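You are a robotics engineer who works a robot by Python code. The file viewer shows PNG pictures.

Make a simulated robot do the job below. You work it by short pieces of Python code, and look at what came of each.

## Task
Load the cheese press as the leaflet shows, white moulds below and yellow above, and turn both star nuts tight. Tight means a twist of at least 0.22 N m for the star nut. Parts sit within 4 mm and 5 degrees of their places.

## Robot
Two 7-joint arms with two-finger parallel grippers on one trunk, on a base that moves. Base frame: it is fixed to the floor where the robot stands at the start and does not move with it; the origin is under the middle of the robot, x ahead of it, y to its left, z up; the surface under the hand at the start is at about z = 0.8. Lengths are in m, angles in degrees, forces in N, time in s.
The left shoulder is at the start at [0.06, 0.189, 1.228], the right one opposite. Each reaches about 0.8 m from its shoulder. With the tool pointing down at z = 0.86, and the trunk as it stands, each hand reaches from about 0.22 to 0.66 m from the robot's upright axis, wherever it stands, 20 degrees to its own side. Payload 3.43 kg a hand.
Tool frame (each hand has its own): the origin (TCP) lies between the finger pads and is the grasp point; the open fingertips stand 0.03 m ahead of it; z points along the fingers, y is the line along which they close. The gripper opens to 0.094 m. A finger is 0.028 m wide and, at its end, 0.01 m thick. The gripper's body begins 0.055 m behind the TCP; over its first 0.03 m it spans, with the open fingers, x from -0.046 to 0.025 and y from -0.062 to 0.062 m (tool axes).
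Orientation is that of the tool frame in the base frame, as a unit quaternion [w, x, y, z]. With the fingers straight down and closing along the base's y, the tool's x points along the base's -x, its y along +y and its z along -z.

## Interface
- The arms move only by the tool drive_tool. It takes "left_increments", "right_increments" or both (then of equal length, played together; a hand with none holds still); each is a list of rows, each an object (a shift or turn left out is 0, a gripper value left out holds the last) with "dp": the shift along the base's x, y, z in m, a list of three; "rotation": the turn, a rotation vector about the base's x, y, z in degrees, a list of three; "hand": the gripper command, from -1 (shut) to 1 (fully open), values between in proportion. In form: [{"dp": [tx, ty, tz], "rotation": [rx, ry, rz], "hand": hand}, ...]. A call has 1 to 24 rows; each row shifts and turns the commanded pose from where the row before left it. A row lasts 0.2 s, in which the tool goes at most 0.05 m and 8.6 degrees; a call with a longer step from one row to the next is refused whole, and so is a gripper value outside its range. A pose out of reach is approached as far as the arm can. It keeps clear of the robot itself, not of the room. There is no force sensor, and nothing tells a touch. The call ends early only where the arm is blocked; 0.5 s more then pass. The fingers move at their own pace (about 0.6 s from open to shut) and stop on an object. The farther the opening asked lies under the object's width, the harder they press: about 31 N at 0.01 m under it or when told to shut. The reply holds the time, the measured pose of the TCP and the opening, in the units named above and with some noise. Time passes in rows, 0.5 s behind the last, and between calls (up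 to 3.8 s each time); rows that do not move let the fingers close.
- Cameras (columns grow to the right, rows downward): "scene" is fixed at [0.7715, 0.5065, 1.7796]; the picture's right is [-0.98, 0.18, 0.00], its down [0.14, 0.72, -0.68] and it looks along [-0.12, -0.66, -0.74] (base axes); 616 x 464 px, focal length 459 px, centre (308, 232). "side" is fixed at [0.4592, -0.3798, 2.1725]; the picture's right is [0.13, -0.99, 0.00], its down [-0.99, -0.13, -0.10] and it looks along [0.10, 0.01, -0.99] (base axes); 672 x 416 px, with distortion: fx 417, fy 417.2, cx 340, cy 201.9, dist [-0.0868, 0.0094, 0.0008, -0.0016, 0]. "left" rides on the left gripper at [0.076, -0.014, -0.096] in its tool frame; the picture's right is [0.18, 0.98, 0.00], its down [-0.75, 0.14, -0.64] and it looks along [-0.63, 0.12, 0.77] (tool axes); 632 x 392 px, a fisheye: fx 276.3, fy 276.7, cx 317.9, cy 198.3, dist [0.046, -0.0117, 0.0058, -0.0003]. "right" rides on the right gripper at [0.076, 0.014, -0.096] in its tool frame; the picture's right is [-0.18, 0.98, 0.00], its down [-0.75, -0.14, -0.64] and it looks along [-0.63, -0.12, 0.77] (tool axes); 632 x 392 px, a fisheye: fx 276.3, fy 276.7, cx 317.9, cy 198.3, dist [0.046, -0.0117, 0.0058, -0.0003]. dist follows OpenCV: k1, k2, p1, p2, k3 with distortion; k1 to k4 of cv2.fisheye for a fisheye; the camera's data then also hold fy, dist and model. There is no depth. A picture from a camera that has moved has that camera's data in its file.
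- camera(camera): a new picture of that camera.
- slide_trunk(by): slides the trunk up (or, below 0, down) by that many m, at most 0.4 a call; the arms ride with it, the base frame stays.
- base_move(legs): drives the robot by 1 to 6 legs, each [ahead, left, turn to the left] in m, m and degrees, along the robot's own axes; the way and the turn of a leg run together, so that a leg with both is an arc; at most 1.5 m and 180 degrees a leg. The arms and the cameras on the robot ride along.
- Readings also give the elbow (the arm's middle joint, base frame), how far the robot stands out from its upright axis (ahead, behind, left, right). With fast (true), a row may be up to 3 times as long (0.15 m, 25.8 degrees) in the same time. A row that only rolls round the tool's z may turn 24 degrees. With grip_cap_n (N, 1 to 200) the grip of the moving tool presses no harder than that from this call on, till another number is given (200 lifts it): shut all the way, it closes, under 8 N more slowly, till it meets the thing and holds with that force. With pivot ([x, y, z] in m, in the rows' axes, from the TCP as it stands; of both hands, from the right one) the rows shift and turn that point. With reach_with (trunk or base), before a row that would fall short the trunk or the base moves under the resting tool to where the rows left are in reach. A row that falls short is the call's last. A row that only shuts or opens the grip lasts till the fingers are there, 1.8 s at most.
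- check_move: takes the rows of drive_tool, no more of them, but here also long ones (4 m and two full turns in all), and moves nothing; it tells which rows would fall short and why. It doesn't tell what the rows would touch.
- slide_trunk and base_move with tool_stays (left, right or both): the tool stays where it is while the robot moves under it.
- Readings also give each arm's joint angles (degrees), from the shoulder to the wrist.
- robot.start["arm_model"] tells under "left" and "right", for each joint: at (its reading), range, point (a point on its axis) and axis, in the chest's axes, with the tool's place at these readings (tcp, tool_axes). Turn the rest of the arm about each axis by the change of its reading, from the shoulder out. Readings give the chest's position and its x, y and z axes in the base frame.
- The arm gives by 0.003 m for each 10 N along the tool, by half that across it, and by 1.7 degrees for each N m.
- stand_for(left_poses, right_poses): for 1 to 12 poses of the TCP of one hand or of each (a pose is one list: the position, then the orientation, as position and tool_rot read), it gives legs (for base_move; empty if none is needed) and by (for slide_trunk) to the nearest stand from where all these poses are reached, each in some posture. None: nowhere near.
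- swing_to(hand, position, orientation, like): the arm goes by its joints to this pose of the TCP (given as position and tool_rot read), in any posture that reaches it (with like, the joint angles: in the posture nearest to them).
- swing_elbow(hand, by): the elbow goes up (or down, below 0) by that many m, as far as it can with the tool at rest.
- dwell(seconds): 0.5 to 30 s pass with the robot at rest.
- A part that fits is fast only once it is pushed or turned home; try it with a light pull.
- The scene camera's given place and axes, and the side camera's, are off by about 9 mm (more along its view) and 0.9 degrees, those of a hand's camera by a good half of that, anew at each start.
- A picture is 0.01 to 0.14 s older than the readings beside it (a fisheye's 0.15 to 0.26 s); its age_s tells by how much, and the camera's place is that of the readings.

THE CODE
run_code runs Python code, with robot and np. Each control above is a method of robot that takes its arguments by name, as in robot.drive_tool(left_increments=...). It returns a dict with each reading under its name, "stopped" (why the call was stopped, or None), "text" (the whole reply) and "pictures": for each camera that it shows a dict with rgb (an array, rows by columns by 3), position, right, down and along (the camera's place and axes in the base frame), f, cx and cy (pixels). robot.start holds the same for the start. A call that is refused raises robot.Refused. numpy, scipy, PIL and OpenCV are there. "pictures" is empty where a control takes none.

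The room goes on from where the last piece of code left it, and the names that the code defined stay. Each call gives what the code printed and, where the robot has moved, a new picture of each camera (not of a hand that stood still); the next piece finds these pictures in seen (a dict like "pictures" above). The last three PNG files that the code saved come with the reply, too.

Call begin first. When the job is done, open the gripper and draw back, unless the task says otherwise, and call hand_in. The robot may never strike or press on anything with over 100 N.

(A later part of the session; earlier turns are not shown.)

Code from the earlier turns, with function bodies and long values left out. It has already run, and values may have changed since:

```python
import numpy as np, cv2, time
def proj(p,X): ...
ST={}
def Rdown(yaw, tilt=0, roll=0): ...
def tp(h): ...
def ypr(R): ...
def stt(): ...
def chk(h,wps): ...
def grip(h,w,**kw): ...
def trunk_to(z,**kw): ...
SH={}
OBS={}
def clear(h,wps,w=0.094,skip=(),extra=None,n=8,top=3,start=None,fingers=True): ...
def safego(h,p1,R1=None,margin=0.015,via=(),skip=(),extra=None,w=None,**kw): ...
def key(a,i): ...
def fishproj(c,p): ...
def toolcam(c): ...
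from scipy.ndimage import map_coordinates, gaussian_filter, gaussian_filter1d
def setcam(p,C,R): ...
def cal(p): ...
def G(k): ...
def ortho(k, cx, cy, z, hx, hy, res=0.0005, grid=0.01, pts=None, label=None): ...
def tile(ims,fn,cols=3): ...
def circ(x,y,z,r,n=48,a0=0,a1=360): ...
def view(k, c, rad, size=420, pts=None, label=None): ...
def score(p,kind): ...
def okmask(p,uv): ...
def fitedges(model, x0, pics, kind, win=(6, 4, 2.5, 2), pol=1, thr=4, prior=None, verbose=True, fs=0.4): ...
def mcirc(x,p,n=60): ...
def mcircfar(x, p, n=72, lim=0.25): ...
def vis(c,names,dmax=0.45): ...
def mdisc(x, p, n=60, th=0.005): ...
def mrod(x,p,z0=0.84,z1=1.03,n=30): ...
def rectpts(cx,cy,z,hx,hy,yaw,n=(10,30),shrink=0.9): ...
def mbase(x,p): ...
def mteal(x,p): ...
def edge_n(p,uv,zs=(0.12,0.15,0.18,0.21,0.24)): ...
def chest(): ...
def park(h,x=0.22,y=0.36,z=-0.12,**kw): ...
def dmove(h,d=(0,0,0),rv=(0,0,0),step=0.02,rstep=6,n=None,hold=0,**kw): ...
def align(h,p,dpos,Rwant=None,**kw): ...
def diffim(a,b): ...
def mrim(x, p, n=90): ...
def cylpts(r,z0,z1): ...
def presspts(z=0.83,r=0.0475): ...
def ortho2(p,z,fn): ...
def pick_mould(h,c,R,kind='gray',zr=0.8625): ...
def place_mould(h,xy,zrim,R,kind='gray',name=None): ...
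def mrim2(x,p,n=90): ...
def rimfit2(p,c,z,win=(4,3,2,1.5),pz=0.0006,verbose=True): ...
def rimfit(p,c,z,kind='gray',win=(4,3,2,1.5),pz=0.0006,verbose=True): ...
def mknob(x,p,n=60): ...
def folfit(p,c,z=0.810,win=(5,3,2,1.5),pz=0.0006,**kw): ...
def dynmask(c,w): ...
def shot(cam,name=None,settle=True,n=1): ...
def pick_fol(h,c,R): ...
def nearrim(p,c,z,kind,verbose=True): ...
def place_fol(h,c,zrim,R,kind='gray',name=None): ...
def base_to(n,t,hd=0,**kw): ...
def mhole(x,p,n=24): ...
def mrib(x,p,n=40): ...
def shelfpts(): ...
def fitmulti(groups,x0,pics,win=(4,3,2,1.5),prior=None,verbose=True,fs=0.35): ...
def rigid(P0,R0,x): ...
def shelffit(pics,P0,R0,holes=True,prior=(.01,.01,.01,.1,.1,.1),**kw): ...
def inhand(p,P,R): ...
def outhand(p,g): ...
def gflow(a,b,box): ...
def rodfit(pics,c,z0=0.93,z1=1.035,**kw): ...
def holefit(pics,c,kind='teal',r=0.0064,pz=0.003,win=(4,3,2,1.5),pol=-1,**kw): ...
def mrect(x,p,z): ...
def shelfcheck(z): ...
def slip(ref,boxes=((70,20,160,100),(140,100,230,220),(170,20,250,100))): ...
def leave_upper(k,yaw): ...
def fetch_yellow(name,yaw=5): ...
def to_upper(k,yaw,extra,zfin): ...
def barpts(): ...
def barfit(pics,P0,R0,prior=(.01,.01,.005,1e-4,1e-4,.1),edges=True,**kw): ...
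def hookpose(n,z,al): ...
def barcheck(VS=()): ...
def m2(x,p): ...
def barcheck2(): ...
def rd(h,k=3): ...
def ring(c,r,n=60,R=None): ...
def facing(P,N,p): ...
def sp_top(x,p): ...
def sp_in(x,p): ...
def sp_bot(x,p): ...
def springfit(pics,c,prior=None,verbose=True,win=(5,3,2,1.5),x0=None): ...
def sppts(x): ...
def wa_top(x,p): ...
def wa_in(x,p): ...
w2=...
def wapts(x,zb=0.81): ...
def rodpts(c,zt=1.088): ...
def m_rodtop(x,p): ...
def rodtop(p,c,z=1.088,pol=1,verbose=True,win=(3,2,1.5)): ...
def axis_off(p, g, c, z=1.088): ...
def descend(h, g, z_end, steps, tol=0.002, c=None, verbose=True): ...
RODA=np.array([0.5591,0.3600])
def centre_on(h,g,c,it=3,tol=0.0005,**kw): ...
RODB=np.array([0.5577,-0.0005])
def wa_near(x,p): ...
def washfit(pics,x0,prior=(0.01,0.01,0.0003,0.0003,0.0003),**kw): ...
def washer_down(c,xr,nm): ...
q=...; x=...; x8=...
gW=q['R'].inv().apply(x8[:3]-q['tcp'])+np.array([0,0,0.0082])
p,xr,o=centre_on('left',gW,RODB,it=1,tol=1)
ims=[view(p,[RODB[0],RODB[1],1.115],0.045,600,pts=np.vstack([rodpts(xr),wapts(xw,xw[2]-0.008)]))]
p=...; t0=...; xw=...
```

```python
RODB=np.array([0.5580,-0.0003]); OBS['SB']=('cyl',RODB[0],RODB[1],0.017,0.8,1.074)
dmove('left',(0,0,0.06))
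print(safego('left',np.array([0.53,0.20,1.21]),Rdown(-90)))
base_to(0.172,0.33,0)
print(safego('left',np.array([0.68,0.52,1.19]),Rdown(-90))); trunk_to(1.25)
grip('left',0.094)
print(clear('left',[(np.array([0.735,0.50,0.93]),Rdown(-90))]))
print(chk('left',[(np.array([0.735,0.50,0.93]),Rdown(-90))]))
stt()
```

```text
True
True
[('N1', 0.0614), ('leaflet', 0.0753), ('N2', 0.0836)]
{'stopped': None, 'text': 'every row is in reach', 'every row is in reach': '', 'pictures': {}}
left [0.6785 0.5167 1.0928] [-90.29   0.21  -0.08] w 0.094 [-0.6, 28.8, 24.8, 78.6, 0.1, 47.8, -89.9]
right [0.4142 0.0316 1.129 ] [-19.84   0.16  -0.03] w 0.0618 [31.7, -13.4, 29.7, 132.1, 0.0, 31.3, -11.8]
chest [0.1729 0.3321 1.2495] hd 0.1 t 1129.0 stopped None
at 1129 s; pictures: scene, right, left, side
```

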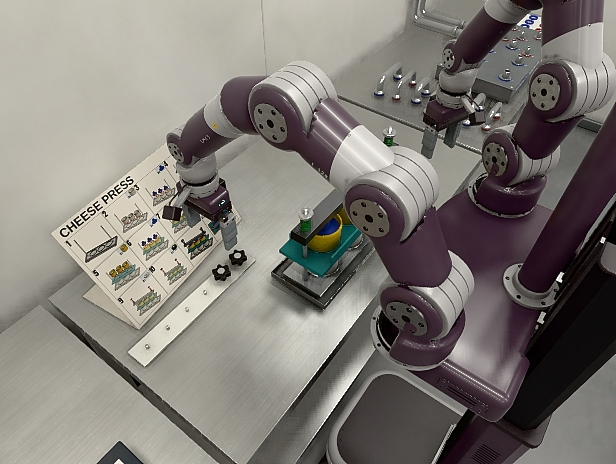

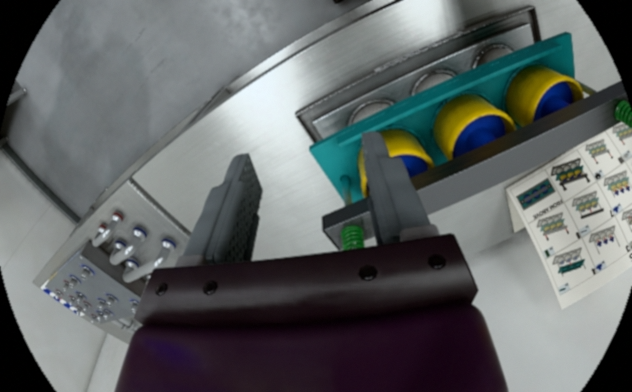

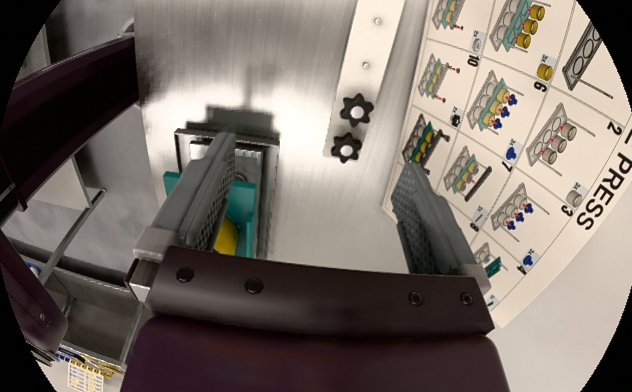

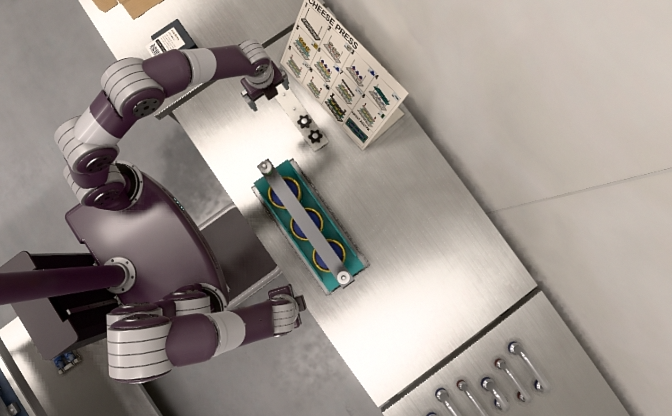

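```python
for nm,pos,R_ in [('N0',(0.735,0.46,0.91),Rdown(-90)),('N1',(0.73,0.445,0.905),Rdown(-20)),('N2',(0.73,0.43,0.905),Rdown(70)),('N3',(0.70,0.56,0.862),Rdown(-70,0))]:
    print(nm,safego('left',np.array(pos),R_,via=[] if nm!='N3' else [(np.array([0.70,0.54,0.93]),Rdown(-70))]))
    shot('left',nm,n=4)
stt()
tile([view(SH[k],[0.744,0.44,0.828],0.065,700,label=k) for k in ['N0','N1','N2','N3']],'a.png',cols=2)
```

```text
N0 True
N1 True
N2 True
N3 True
left [0.6989 0.5602 0.8634] [-69.82  -0.28  -0.23] w 0.094 [4.4, 63.5, 27.5, 57.9, -0.4, 31.3, -74.1]
right [0.4149 0.032  1.1295] [-19.84   0.16  -0.03] w 0.0618 [31.8, -13.4, 29.7, 132.1, 0.0, 31.2, -11.8]
chest [0.1735 0.3325 1.2502] hd 0.1 t 1144.4 stopped None
at 1144 s; pictures: scene, left, side, a.png
```

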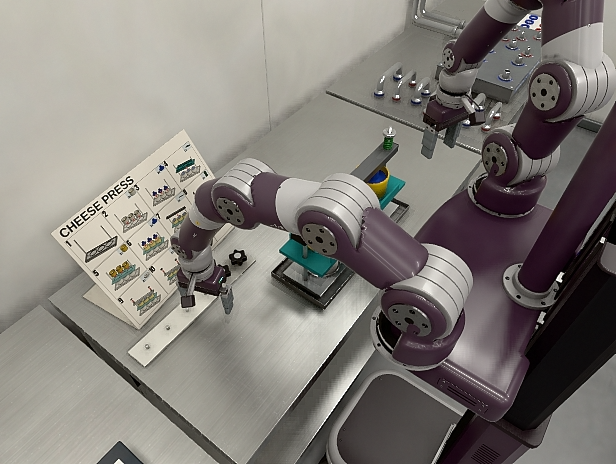

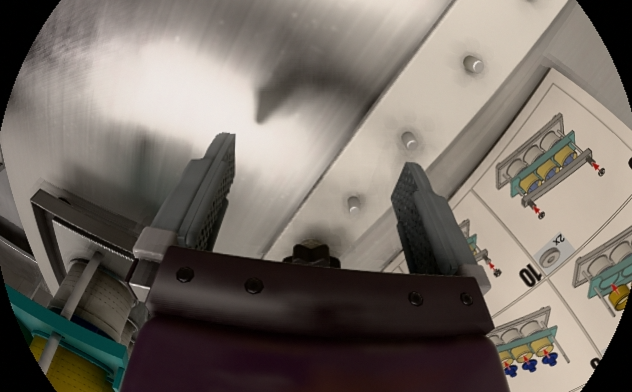

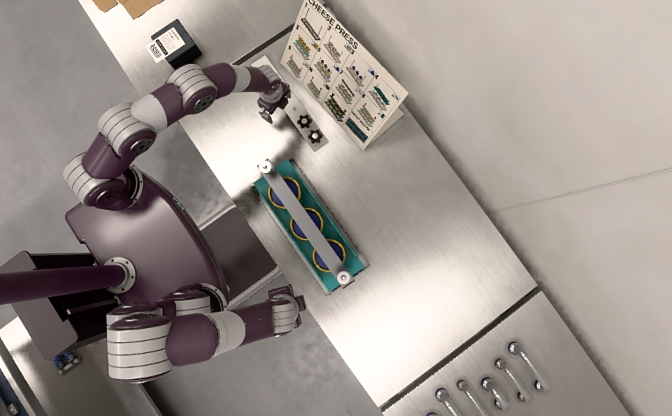

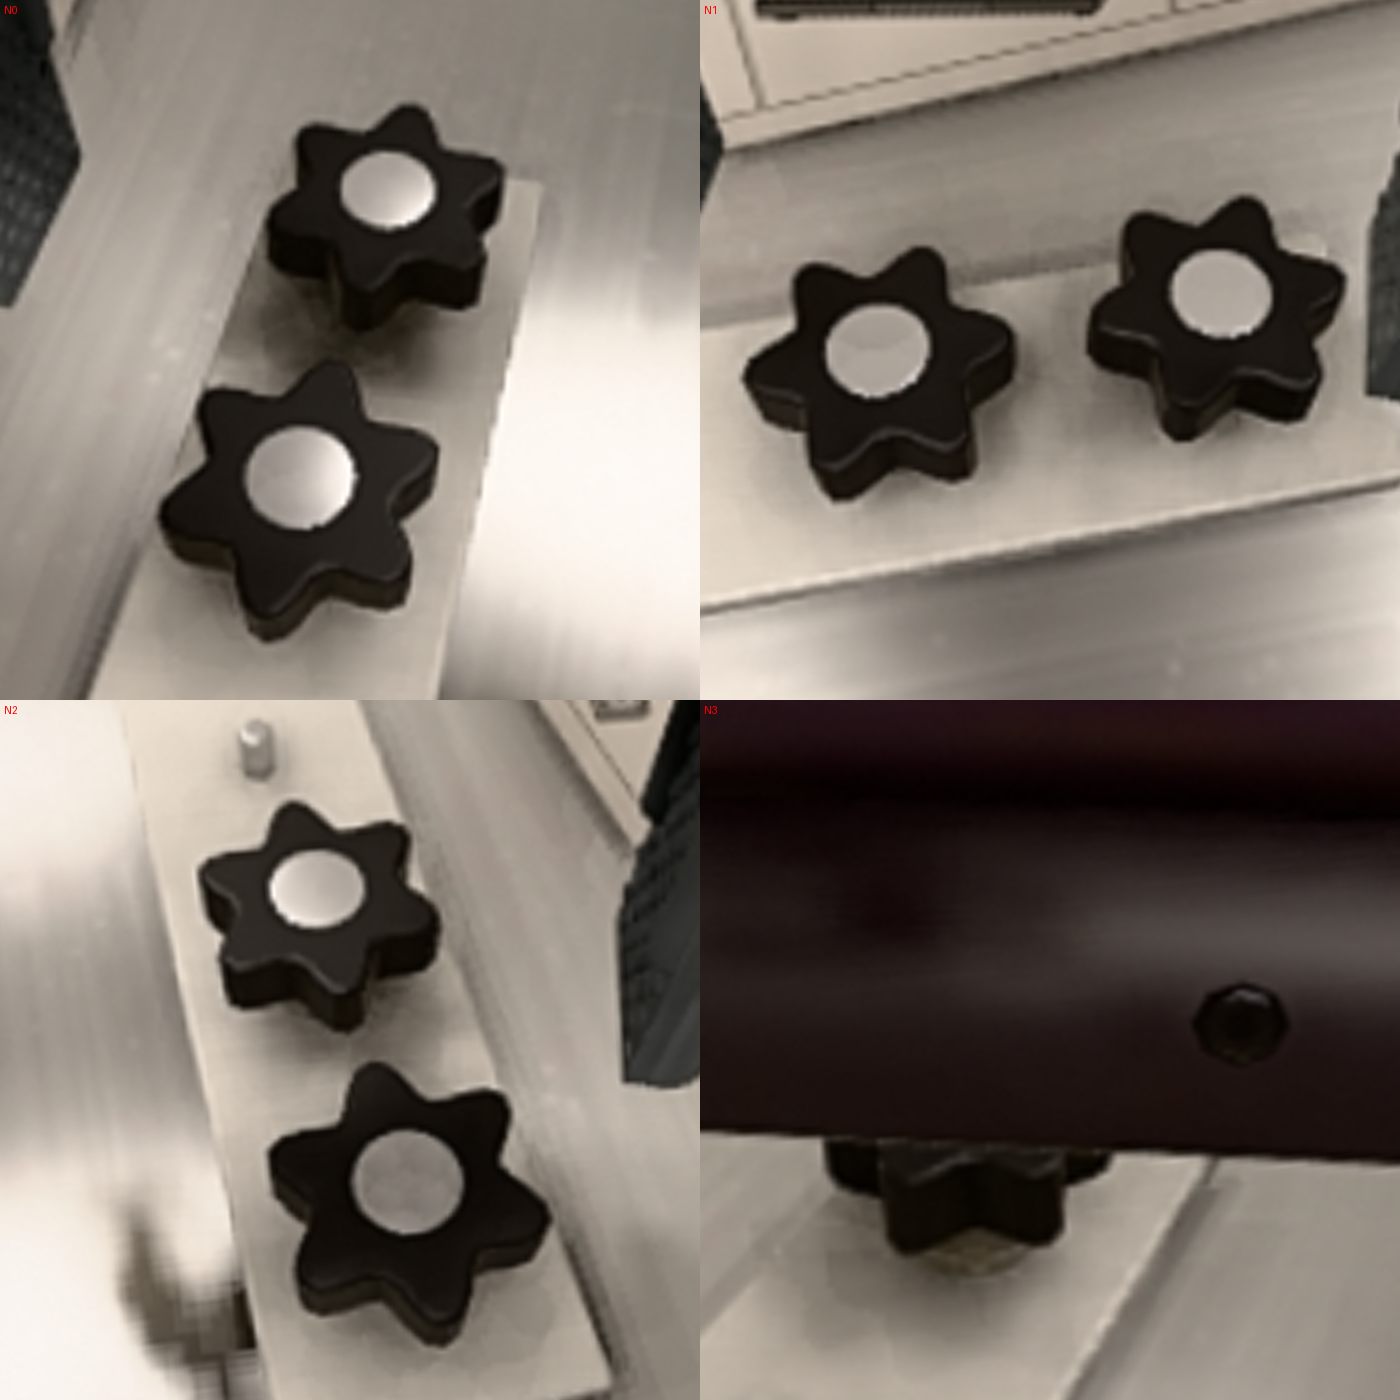

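```python
def starpts(cx,cy,z,phi,r0,a,b=0.0,n=96):
    th=np.linspace(0,2*np.pi,n,endpoint=False)+phi
    u=6*(th-phi); r=r0+a*np.cos(u)+b*np.cos(2*u); dr=-6*a*np.sin(u)-12*b*np.sin(2*u)
    P=np.c_[cx+r*np.cos(th),cy+r*np.sin(th),np.full(n,z)]
    T_=np.c_[dr*np.cos(th)-r*np.sin(th),dr*np.sin(th)+r*np.cos(th)]; N=np.c_[T_[:,1],-T_[:,0],np.zeros(n)]; N/=np.linalg.norm(N,axis=1)[:,None]
    rad=np.c_[np.cos(th),np.sin(th),np.zeros(n)]
    return P,N,rad,np.cos(u)
# x: cx,cy,zcap,rcap,phi*0.02,ztop,zbot,r0,a,b
def n_cap(x,p):
    P,N=ring(x[:3],x[3],40); return P,P+N*0.0005
def n_top(x,p):
    P,N,rad,c=starpts(x[0],x[1],x[5],x[4]/0.02,x[7],x[8],x[9]); return P,P+N*0.0005,(facing(P,N,p)<-0.1)&(facing(P,rad,p)<-0.3)
def n_bot(x,p):
    P,N,rad,c=starpts(x[0],x[1],x[6],x[4]/0.02,x[7],x[8],x[9]); return P,P+N*0.0005,(facing(P,N,p)>0.2)&(facing(P,rad,p)>0.4)
def nutpts(x): return np.vstack([ring(x[:3],x[3],16)[0],starpts(x[0],x[1],x[5],x[4]/0.02,x[7],x[8],x[9],48)[0],starpts(x[0],x[1],x[6],x[4]/0.02,x[7],x[8],x[9],48)[0]])
def capfit(pics,c,z,r=0.0098,prior=None,verbose=True,win=(6,4,2,1.5)):
    return fitmulti([(n_cap,'gray',1,4)],[c[0],c[1],z,r],pics,win=win,prior=prior,verbose=verbose)
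def phiguess(p,c,z):
    th=np.radians(np.arange(0,360,2.)); P=np.c_[c[0]+0.0215*np.cos(th),c[1]+0.0215*np.sin(th),np.full(len(th),z)]
    uv=proj(p,P); v=map_coordinates(score(p,'gray'),[uv[:,1],uv[:,0]],order=1); w_=(facing(P,np.c_[np.cos(th),np.sin(th),0*th],p)<-0.3)
    v=(v-v[w_].mean())*w_; return np.angle(-(v*np.exp(6j*th)).sum())/6
NUT={}
for nm,c in [('N1',(0.7446,0.4715)),('N2',(0.7438,0.4099))]:
    xc=capfit(['N0','N1','N2'],c,0.839); ph=phiguess(SH['N1'],xc,xc[2]-0.001); print(np.degrees(ph),np.degrees(phiguess(SH['N0'],xc,xc[2]-0.001)))
    NUT[nm]=fitmulti([(n_cap,'gray',1,4),(n_top,'gray',-1,4),(n_bot,'gray',-1,4)],np.r_[xc,ph*0.02,xc[2]-0.001,xc[2]-0.014,0.021,0.004,0],['N0','N1','N2'],win=(5,4,3,2,1.5)); print(np.degrees(NUT[nm][4]/0.02))
tile([view(SH[k],[0.744,0.44,0.828],0.06,700,label=k,pts=np.vstack([nutpts(v) for v in NUT.values()]+[ring([NUT['N1'][0],NUT['N1'][1],0.808],0.01,24)[0]])) for k in ['N0','N1','N2','N3']],'a.png',cols=2)
```

```text
fit [0.7449 0.4708 0.8373 0.0091] n [40, 40, 40] med 0.25
29.658097073730218 -29.45028153663298
  fit [0.7449 0.4708 0.8373 0.0091 0.0104 0.8356 0.8222 0.0201 0.0037 0.0002] n [40, 40, 40, 41, 41, 34, 21, 22, 26] med 0.22
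29.656559251541623
  fit [0.7447 0.4084 0.8372 0.0092] n [40, 40, 40] med 0.26
28.504868586373224 29.036239634494486
  fit [0.7448 0.4084 0.8372 0.0092 0.0104 0.8356 0.8218 0.0201 0.0037 0.0001] n [40, 40, 40, 34, 33, 44, 24, 30, 19] med 0.25
29.790894405572313
at 1144 s; pictures: a.png
```

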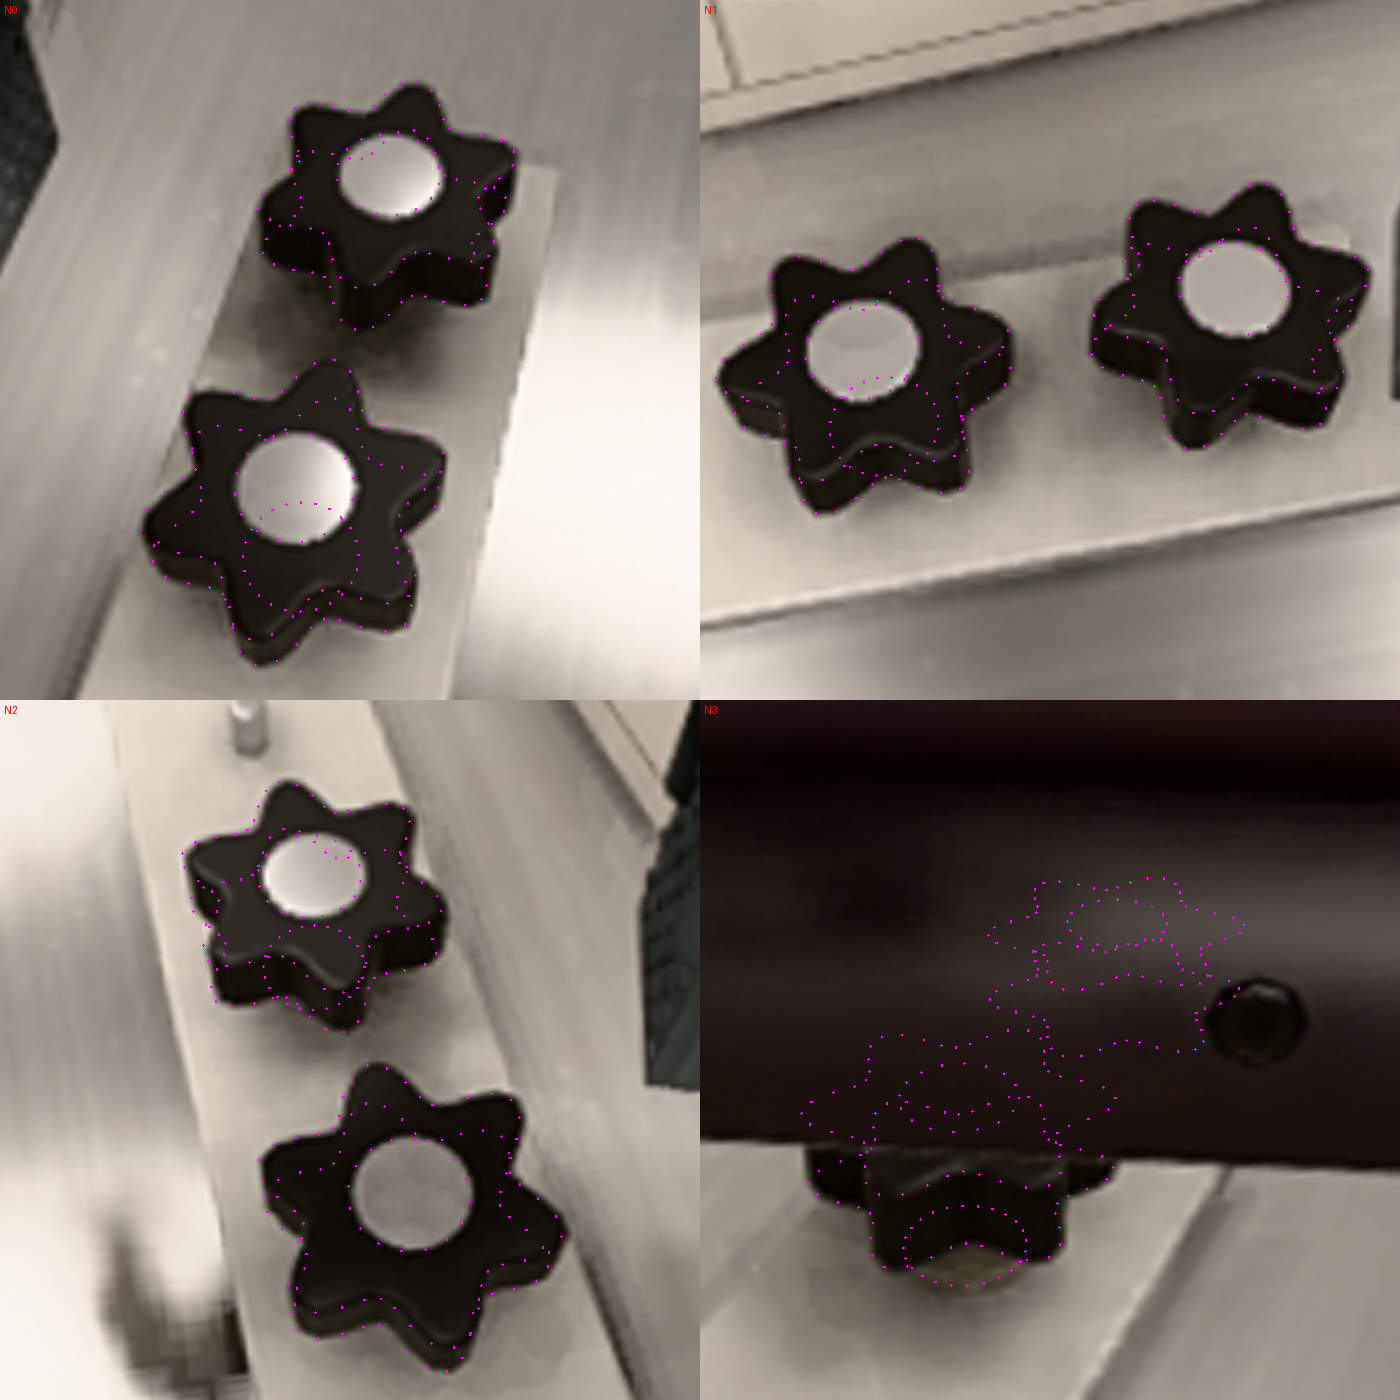

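```python
NPR=[0.01,0.01,0.0004,0.0001,0.01,0.0004,0.0004,0.0001,0.0001,0.0001]
def nutfit(pics,x0,prior=NPR,verbose=True,win=(4,3,2,1.5)):
    return fitmulti([(n_cap,'gray',1,4),(n_top,'gray',-1,4),(n_bot,'gray',-1,4)],x0,pics,win=win,prior=prior,verbose=verbose)
def picknut(nm):
    global gN,gC,phN
    x0=NUT[nm]; yaw=np.degrees(x0[4]/0.02)-120; Rw=Rdown(yaw)
    grip('left',0.062)
    print(safego('left',np.array([x0[0]-0.005,x0[1],0.93]),Rw,via=[(tp('left')[0]*[1,1,0]+[0,0,max(0.93,tp('left')[0][2])],tp('left')[1])]))
    print(safego('left',np.array([x0[0],x0[1],0.885]),Rw,margin=0.008))
    p=shot('left','NP0',n=3); x=nutfit([p],x0); print((x-x0)[:3],p['tcp'],ypr(p['R']))
    ims=[view(p,[x0[0],x0[1],0.828],0.045,400,pts=nutpts(x))]
    if np.abs(x-x0)[:2].max()<0.003:
        dmove('left',np.array([x[0],x[1],0.850])-p['tcp'],rv=0.6*(Rw*p['R'].inv()).as_rotvec(degrees=True),step=0.012)
        p=shot('left','NP1',n=3); x=nutfit([p],x); print(p['tcp'],x[:2]-p['tcp'][:2], 'rel z',p['tcp'][2]-x[2])
        dmove('left',np.r_[0.8*(x[:2]-p['tcp'][:2]),(x[2]+0.0035)-p['tcp'][2]],step=0.003,hold=1)
        p=shot('left','NP2',n=3); x=nutfit([p],x); print(p['tcp'],x[:2]-p['tcp'][:2], 'rel z',p['tcp'][2]-x[2],ypr(p['R']))
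        ims+=[view(p,[x0[0],x0[1],0.828],0.045,400,pts=nutpts(x))]
        if np.abs(x[:2]-p['tcp'][:2]).max()<0.0016:
            grip('left',0.0,grip_cap_n=20); dmove('left',(0,0,0),n=3)
            p=shot('left','NP3',n=3); x7=nutfit([p],x); print(p['w'],p['tcp'])
            dmove('left',(0,0,0.025),step=0.005)
            q=shot('left','NP4',n=3); off=q['tcp']-p['tcp']; x8=nutfit([q],x7+np.r_[off,0,0,off[2],off[2],0,0,0]); print(q['w'],q['tcp'])
            ims+=[view(p,[x7[0],x7[1],0.828],0.045,400,pts=nutpts(x7)),view(q,x8[:3]-[0,0,0.009],0.045,400,pts=nutpts(x8))]
            gC=q['R'].inv().apply(x8[:3]-q['tcp']); gN=gC+[0,0,0.0292]
            print(p['R'].inv().apply(x7[:3]-p['tcp']),gC,np.degrees(x8[4]/0.02)-ypr(q['R'])[0])
    tile(ims,'a.png',cols=4); stt()
picknut('N1')
```

```text
True
True
  fit [0.7447 0.4705 0.8373 0.009  0.0104 0.8356 0.8222 0.0202 0.0037 0.0002] n [40, 35, 24] med 0.11
[-0.0002 -0.0003  0.    ] [0.7439 0.4724 0.8843] [-90.3643   0.0628   0.0656]
  fit [0.7457 0.4701 0.8374 0.0091 0.0104 0.836  0.8221 0.0203 0.0038 0.0002] n [40, 34, 23] med 0.15
[0.7453 0.4702 0.8514] [ 0.0004 -0.0001] rel z 0.013964146922114673
  fit [0.745  0.4703 0.8375 0.0091 0.0104 0.8358 0.8221 0.0202 0.0038 0.0001] n [40, 33, 23] med 0.12
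[0.7448 0.4699 0.8406] [0.0003 0.0005] rel z 0.0031728679532546655 [-90.3179   0.1062   0.1066]
  fit [0.7454 0.47   0.8374 0.0091 0.0104 0.8358 0.8221 0.0202 0.0038 0.0001] n [40, 29, 22] med 0.12
0.0465 [0.7451 0.47   0.8402]
  fit [0.7444 0.4705 0.8628 0.0091 0.0103 0.8611 0.8474 0.0202 0.0038 0.0001] n [40, 9, 24] med 0.1
0.0465 [0.7442 0.4705 0.8655]
[-0.      0.0002  0.0028] [0.     0.0002 0.0027] 119.7282557270679
left [0.7436 0.4695 0.8656] [-90.29  -0.17   0.19] w 0.0465 [-5.9, 74.0, 18.8, 45.8, -0.2, 41.2, -84.4]
right [0.4147 0.0313 1.1284] [-19.84   0.16  -0.03] w 0.0618 [31.8, -13.4, 29.7, 132.2, 0.0, 31.2, -11.9]
chest [0.1719 0.3324 1.2488] hd 0.1 t 1157.4 stopped None
at 1157 s; pictures: scene, left, side, a.png
```

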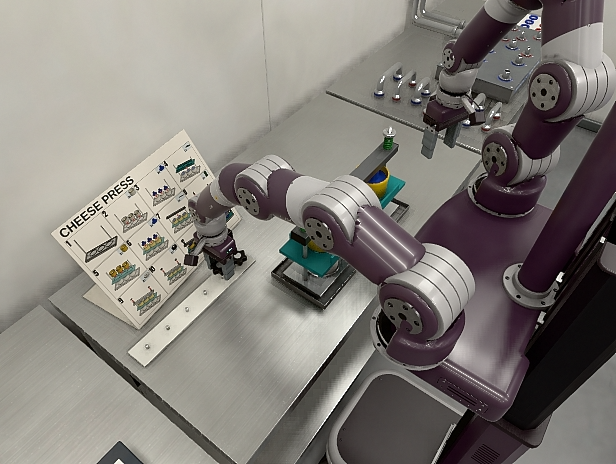

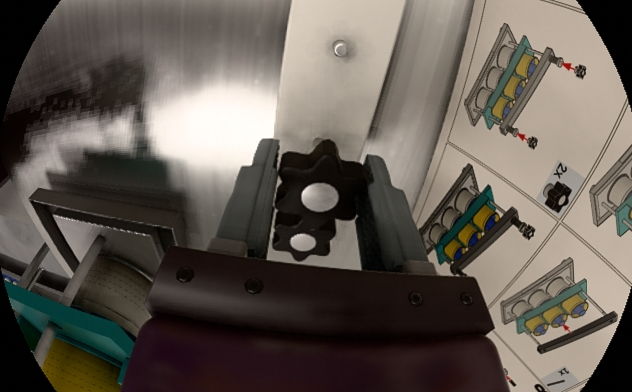

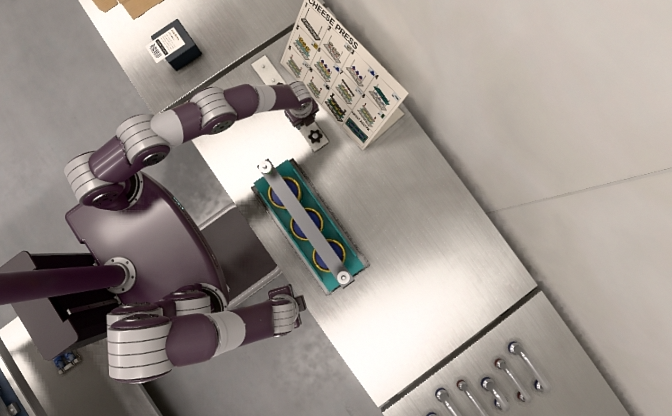

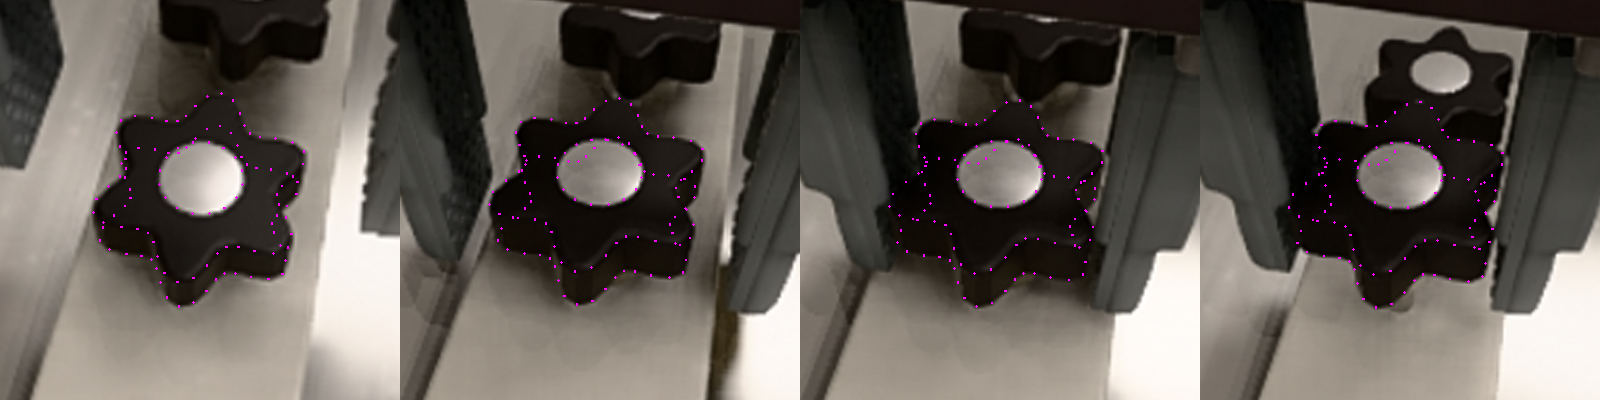

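```python
OBS.pop('N1')
dmove('left',(0,0,0.06),step=0.02)
print(safego('left',np.array([0.69,0.50,1.09]),Rdown(-90)))
trunk_to(1.35)
print(safego('left',np.array([0.62,0.50,1.21]),Rdown(-60)))
base_to(0.10,0.18,0); stt()
print(safego('left',np.array([RODA[0],RODA[1],1.185]),Rdown(0)))
p,xr,o=centre_on('left',gN,RODA,it=1,tol=1); ims=[view(p,[RODA[0],RODA[1],1.10],0.04,500,pts=rodpts(xr))]
print(safego('left',np.array([RODA[0],RODA[1],1.185]),Rdown(80)))
p,xr,o=centre_on('left',gN,RODA,it=1,tol=1); ims+=[view(p,[RODA[0],RODA[1],1.10],0.04,500,pts=rodpts(xr))]
print(safego('left',np.array([RODA[0],RODA[1],1.185]),Rdown(158)))
p,xr,o=centre_on('left',gN,RODA,it=1,tol=1); ims+=[view(p,[RODA[0],RODA[1],1.10],0.04,500,pts=rodpts(xr))]
tile(ims,'a.png'); stt(); print({k:v for k,v in ST.items() if 'allow' in k})
```

```text
True
True
left [0.5487 0.3462 1.2113] [-59.83  -0.23  -0.12] w 0.0465 [-3.3, 15.0, 29.3, 92.4, -0.1, 43.2, -56.5]
right [ 0.3439 -0.1224  1.2308] [-19.84   0.16  -0.03] w 0.0618 [31.7, -13.5, 28.9, 132.2, 0.0, 32.1, -11.8]
chest [0.1012 0.178  1.3474] hd 0.0 t 1167.6 stopped None
True
rod [0.5602 0.3594 1.088  0.0039] off [ 0.72 -0.53] [0.25 0.11 0.07] 1.1526
True
rod [0.5598 0.3587 1.088  0.0036] off [ 1.08 -0.63] [79.51 -0.03  0.5 ] 1.1545
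True
rod [0.5611 0.3598 1.088  0.0036] off [ 1.03 -0.08] [158.19  -0.04  -0.21] 1.1525
left [0.5586 0.3599 1.1841] [158.19  -0.12  -0.22] w 0.0465 [-1.3, 19.2, 30.4, 90.2, -0.3, 40.2, 159.5]
right [ 0.344  -0.1224  1.2308] [-19.84   0.16  -0.03] w 0.0618 [31.7, -13.5, 28.9, 132.2, 0.0, 32.1, -11.8]
chest [0.1013 0.1779 1.3474] hd 0.0 t 1177.2 stopped None
{"right joints allow a turn about the tool's z of": [180.0, -160.0], "left joints allow a turn about the tool's z of": [330.0, -10.0]}
at 1177 s; pictures: scene, right, left, side, a.png
```

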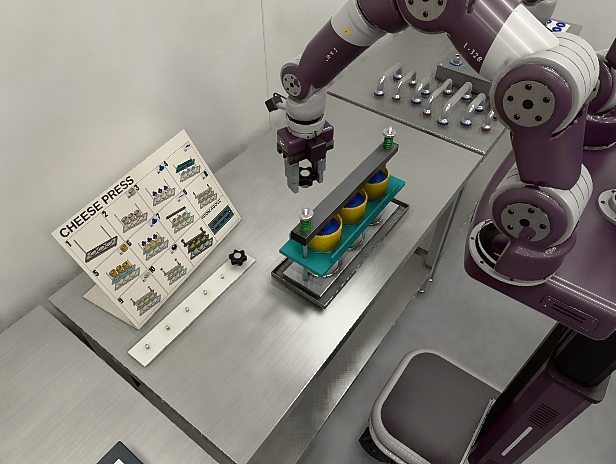

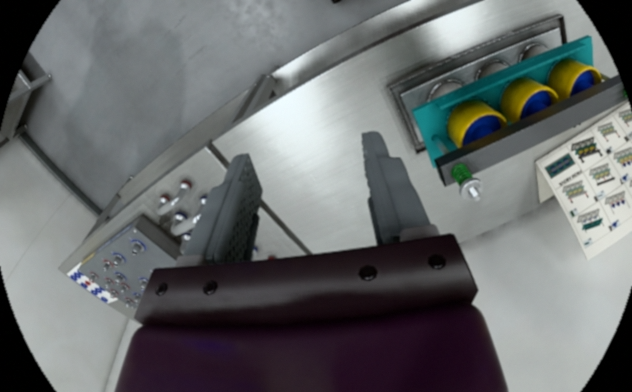

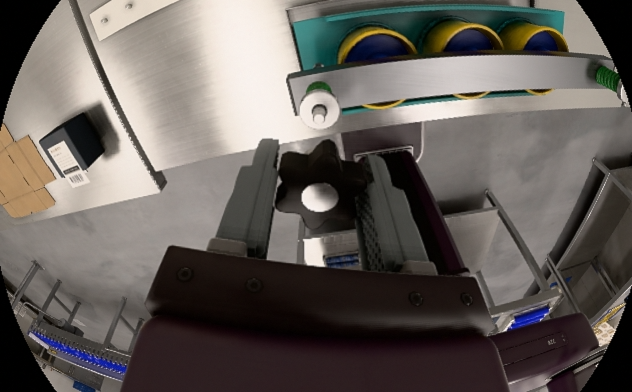

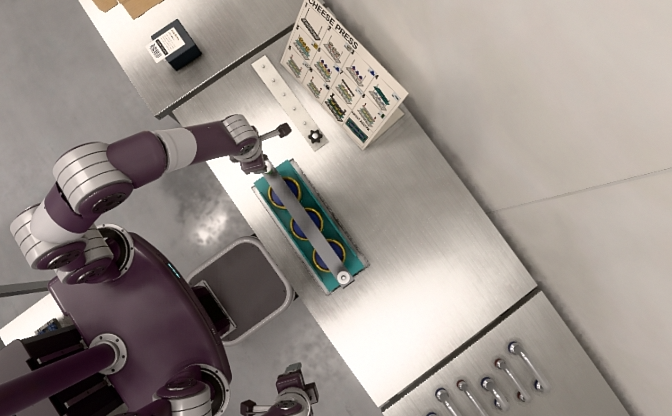

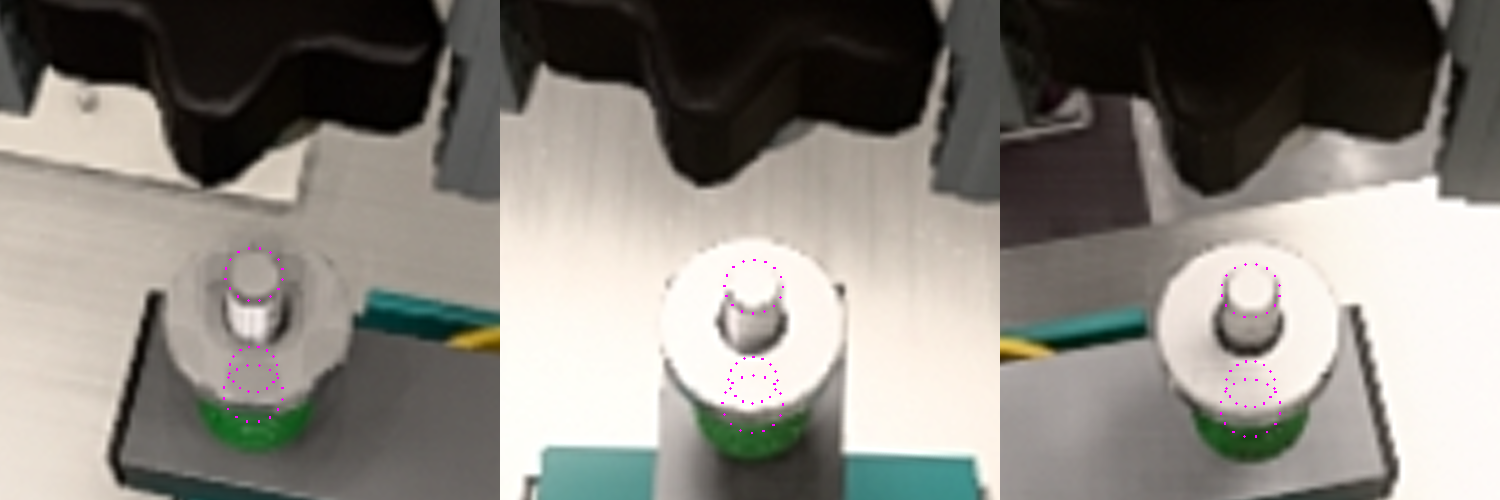

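```python
def m_foot(x,p):
    P,N=ring([x[0],x[1],1.0255],0.012); return P,P+N*0.0005,facing(P,N,p)>0.35
def footfit(p,c): return fitmulti([(m_foot,'green',1,3)],[c[0],c[1]],[p],win=(4,3,2,1.5),prior=[0.02,0.02],verbose=False)
def m_wall(x,p):
    P,N=ring([x[0],x[1],1.073],0.0163); return P,P+N*0.0005,facing(P,N,p)<0.1
def m_whole(x,p):
    P,N=ring([x[0],x[1],1.073],0.0065,30); return P,P+N*0.0005,facing(P,N,p)>-0.2
def washxy(p,c): return fitmulti([(m_wall,'gray',0,2),(m_whole,'gray',-1,4)],[c[0],c[1]],[p],win=(4,3,2,1.5),prior=[0.02,0.02],verbose=False)
def report(p,c,g):
    b=p['tcp']+p['R'].apply(g); xr=rodtop(p,c,verbose=False); f=footfit(p,c); w=washxy(p,c)
    print('b',b,'rod',((xr[:2]-b[:2])*1000).round(2),'wash',((w-b[:2])*1000).round(2),'foot',((f-b[:2])*1000).round(2),ypr(p['R']).round(2)); return b,xr,w,f
cA=np.array([0.5603,0.3594])
report(p,cA,gN)
dmove('left',(0.0009,-0.0002,-0.004),n=2,hold=1); p=shot('left',n=3); report(p,cA,gN)
dmove('left',(0,0,-0.004),n=2,hold=1); p=shot('left',n=3); b,xr,w,f=report(p,cA,gN)
tile([view(p,[RODA[0],RODA[1],1.075],0.03,700,pts=np.vstack([ring([xr[0],xr[1],1.088],0.004,16)[0],ring([w[0],w[1],1.073],0.0163,24)[0],ring([w[0],w[1],1.073],0.0065,16)[0],ring([f[0],f[1],1.0255],0.012,24)[0]]))],'a.png')
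```

```text
b [0.5601 0.3599 1.1525] rod [ 1.03 -0.08] wash [ 1.18 -0.71] foot [ 0.61 -0.36] [158.19  -0.04  -0.21]
b [0.5603 0.3593 1.1481] rod [0.55 0.17] wash [ 0.61 -0.38] foot [0.19 0.04] [158.14  -0.05  -0.17]
b [0.56   0.3596 1.1449] rod [0.75 0.37] wash [ 1.06 -0.27] foot [0.41 0.1 ] [158.14  -0.05  -0.19]
at 1180 s; pictures: scene, left, side, a.png
```

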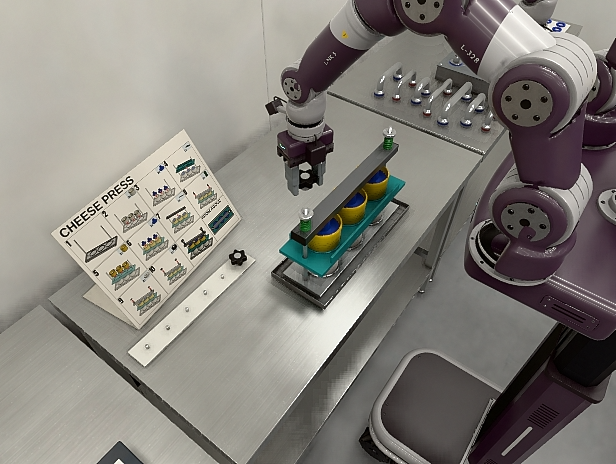

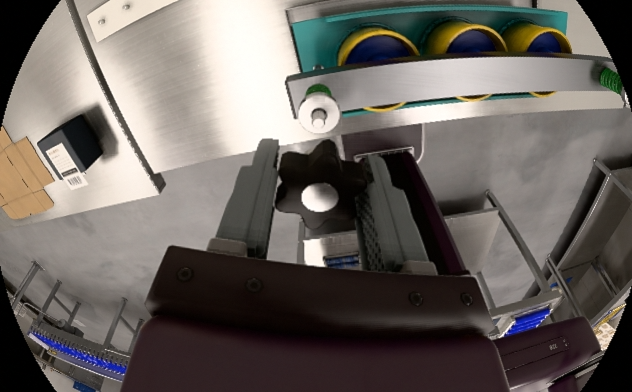

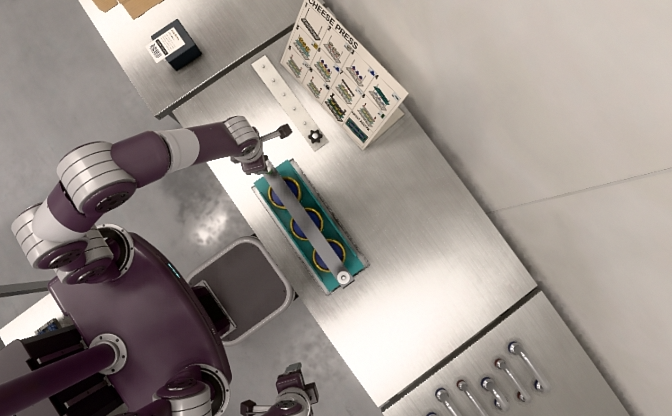

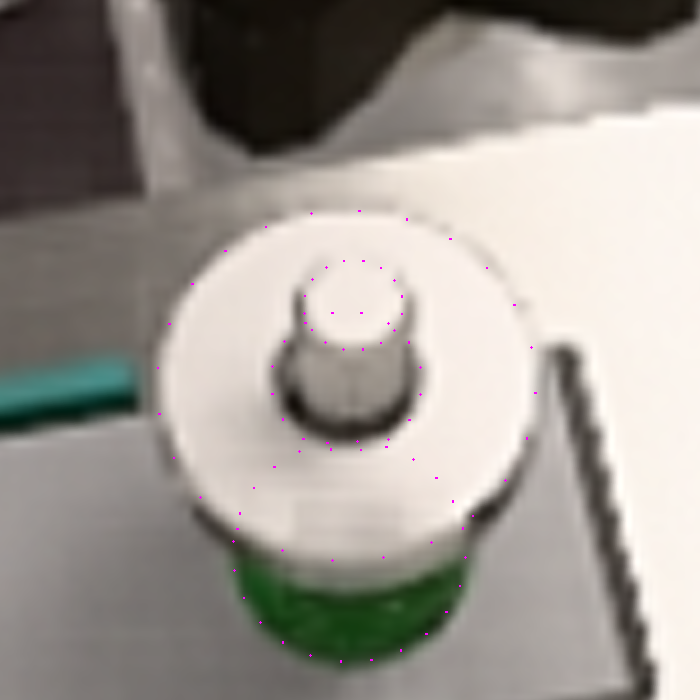

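```python
rf=np.array([0.00035,0.0002])
dmove('left',(0.0006,0.0002,-0.045),step=0.012)
def footoff(c,g,rf,nm=None):
    p=shot('left',nm,n=3); b=p['tcp']+p['R'].apply(g); f=footfit(p,c); o=f+rf-b[:2]; print('b',b,'off',(o*1000).round(2),ypr(p['R']).round(2)); return p,b,o
p,b,o=footoff(cA,gN,rf)
dmove('left',np.r_[o*0.8,-0.003],n=2,hold=1); p,b,o=footoff(cA,gN,rf)
dmove('left',np.r_[o*0.6,-0.003],n=2,hold=1); p,b,o=footoff(cA,gN,rf)
zc=b[2]; log=[]
for i in range(14):
    ok=dmove('left',(0,0,-0.0015),n=1,hold=1); zc-=0.0015
    p=shot('left',n=2,settle=False); b=p['tcp']+p['R'].apply(gN); f=footfit(p,cA); o=f+rf-b[:2]
    xc=capfit([p],p['tcp']+p['R'].apply(gC),(p['tcp']+p['R'].apply(gC))[2],r=0.0091,prior=[0.01,0.01,0.0001,0.0001],verbose=False,win=(3,2,1.5)); sl=p['R'].inv().apply(xc[:3]-p['tcp'])-gC
    log.append(b[2]-zc); print(ok,round(zc,4),b,'err',round((b[2]-zc)*1000,1),'off',(o*1000).round(2),'slip',(sl*1000).round(2),ypr(p['R']).round(2))
    if not ok or (len(log)>2 and b[2]-zc-np.median(log[:3])>0.002): break
tile([view(p,[RODA[0],RODA[1],1.085],0.05,700,pts=ring([f[0],f[1],1.0255],0.012,24)[0])],'a.png'); stt()
```

```text
b [0.5607 0.3596 1.1003] off [-0.16  0.35] [158.16  -0.01  -0.19]
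b [0.5612 0.3601 1.097 ] off [-0.44 -0.13] [158.16  -0.11  -0.2 ]
b [0.5612 0.3593 1.094 ] off [-0.22  0.07] [158.15  -0.06  -0.22]
True 1.0925 [0.5601 0.3603 1.0927] err 0.2 off [ 0.24 -0.06] slip [-0.1  -0.02  0.  ] [158.11  -0.07  -0.19]
True 1.091 [0.5597 0.359  1.0914] err 0.5 off [0.36 0.04] slip [-0.09 -0.02  0.  ] [158.15   0.02  -0.2 ]
True 1.0895 [0.5593 0.3601 1.0908] err 1.4 off [0.43 0.36] slip [-0.09 -0.02  0.  ] [158.17   0.05  -0.26]
True 1.088 [0.5594 0.3589 1.0889] err 0.9 off [1.02 0.18] slip [-0.09 -0.02  0.  ] [158.12  -0.01  -0.23]
True 1.0865 [0.5596 0.3603 1.0875] err 1.1 off [ 0.56 -0.3 ] slip [-0.1  -0.03  0.  ] [158.14   0.02  -0.22]
True 1.085 [0.5597 0.3598 1.0854] err 0.4 off [0.91 0.21] slip [-0.09 -0.02  0.  ] [158.1    0.28  -0.04]
True 1.0835 [0.5595 0.3593 1.0846] err 1.2 off [0.98 0.23] slip [-0.08 -0.02  0.  ] [158.11   0.22  -0.09]
True 1.082 [0.5595 0.3592 1.083 ] err 1.0 off [0.82 0.32] slip [-0.09 -0.03  0.  ] [158.13   0.18  -0.21]
True 1.0805 [0.5595 0.3596 1.0812] err 0.7 off [1.34 0.08] slip [-0.08 -0.03  0.  ] [158.1    0.14  -0.2 ]
True 1.079 [0.5592 0.3597 1.0798] err 0.8 off [ 1.32 -0.16] slip [-0.02 -0.03  0.  ] [158.18   0.13  -0.17]
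True 1.0775 [0.5593 0.3596 1.0797] err 2.3 off [ 1.44 -0.12] slip [-0.01 -0.03  0.  ] [158.16   0.02  -0.2 ]
True 1.076 [0.5593 0.3597 1.0798] err 3.8 off [ 1.36 -0.11] slip [-0.01 -0.03  0.  ] [158.15   0.08  -0.2 ]
left [0.5579 0.3588 1.1113] [158.03   0.04  -0.25] w 0.0465 [-1.2, 27.8, 34.5, 86.9, -0.3, 30.7, 159.5]
right [ 0.3423 -0.123   1.2306] [-19.84   0.25   0.03] w 0.0618 [31.7, -13.5, 28.9, 132.2, 0.0, 32.0, -11.8]
chest [0.0988 0.1776 1.3476] hd 0.0 t 1190.7 stopped None
at 1191 s; pictures: scene, left, side, a.png
```

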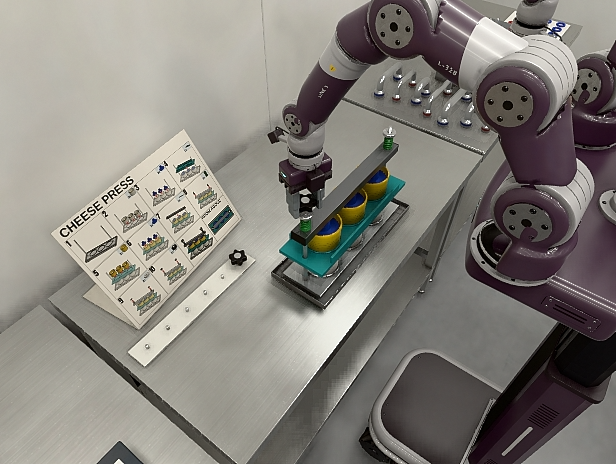

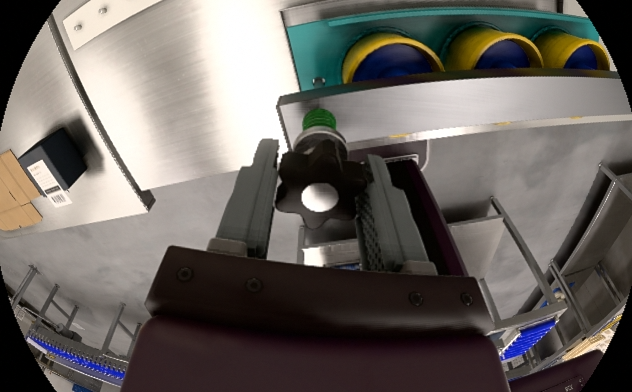

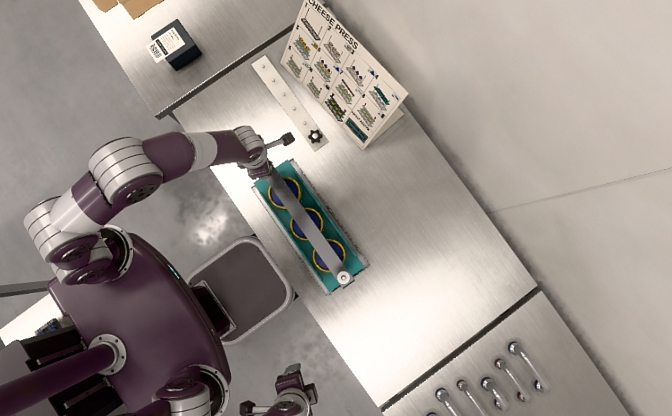

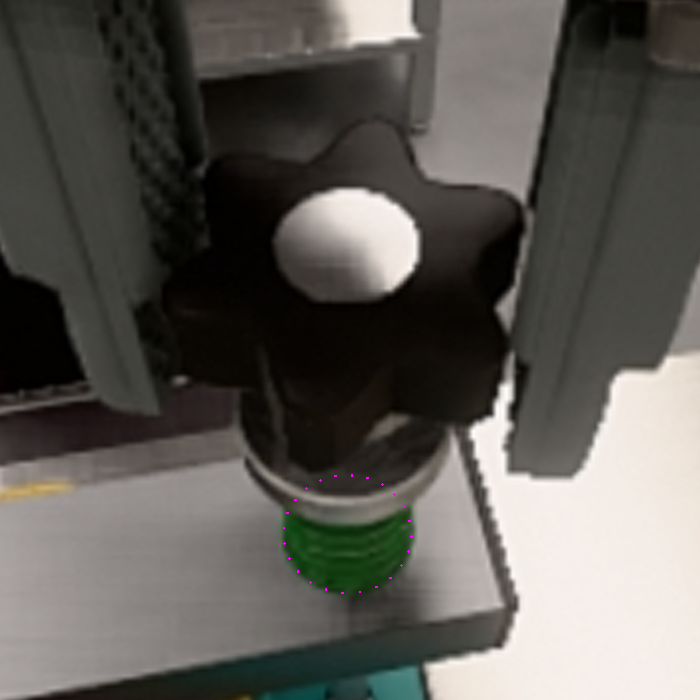

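```python
def st1(h,g,c=None,rf=None,tag=''):
    p=shot(h,n=2,settle=False); b=p['tcp']+p['R'].apply(g)
    o=(footfit(p,c)+rf-b[:2]) if c is not None else np.zeros(2)
    print(tag,'b',b,'off',(o*1000).round(2),ypr(p['R']).round(2),'q7',ST[h+'_joint angles'][6],'w',p['w'],'ch',chest()[0] if isinstance(chest(),tuple) else chest()); return p,b,o
dmove('left',(0.0010,0,0.0013),n=2,hold=1); p,b,o=st1('left',gN,cA,rf,'start')
yaw0=ypr(p['R'])[0]; cum=0
for i in range(4):
    ok=dmove('left',(0,0,-0.0003),rv=(0,0,-40),rstep=5,hold=1); cum-=40
    p,b,o=st1('left',gN,cA,rf,str(cum)); lag=(ypr(p['R'])[0]-(yaw0+cum)+180)%360-180; print('   lag',round(lag,2),ok)
    if not ok or abs(lag)>1.5: break
tile([view(p,[RODA[0],RODA[1],1.085],0.05,700)],'a.png'); stt()
```

```text
start b [0.5593 0.3597 1.0798] off [ 1.35 -0.11] [158.15   0.08  -0.18] q7 159.4 w 0.0465 ch [0.0993 0.1777 1.3475]
-40 b [0.5596 0.3603 1.079 ] off [ 1.03 -1.21] [118.55   0.24  -0.14] q7 120.1 w 0.0465 ch [0.0994 0.177  1.3487]
   lag 0.4 True
-80 b [0.5607 0.3595 1.0792] off [ 0.02 -1.41] [78.32  0.11 -0.12] q7 79.7 w 0.0465 ch [0.0997 0.1773 1.3487]
   lag 0.17 True
-120 b [0.5598 0.3595 1.0788] off [-1.06 -1.08] [38.61 -0.   -0.11] q7 39.5 w 0.0465 ch [0.0999 0.1768 1.3487]
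   lag 0.46 True
-160 b [0.5607 0.3598 1.0787] off [-1.26 -0.23] [-1.7   0.13 -0.27] q7 -1.0 w 0.0465 ch [0.1002 0.1783 1.3481]
   lag 0.15 True
left [0.56   0.3593 1.1106] [-1.67  0.14 -0.31] w 0.0465 [-1.1, 28.0, 34.3, 87.0, 0.3, 30.6, -1.0]
right [ 0.3426 -0.1222  1.2306] [-19.84   0.32  -0.07] w 0.0618 [31.7, -13.5, 28.9, 132.2, 0.0, 32.1, -11.8]
chest [0.1002 0.1783 1.3481] hd 0.0 t 1199.8 stopped None
at 1200 s; pictures: scene, left, side, a.png
```

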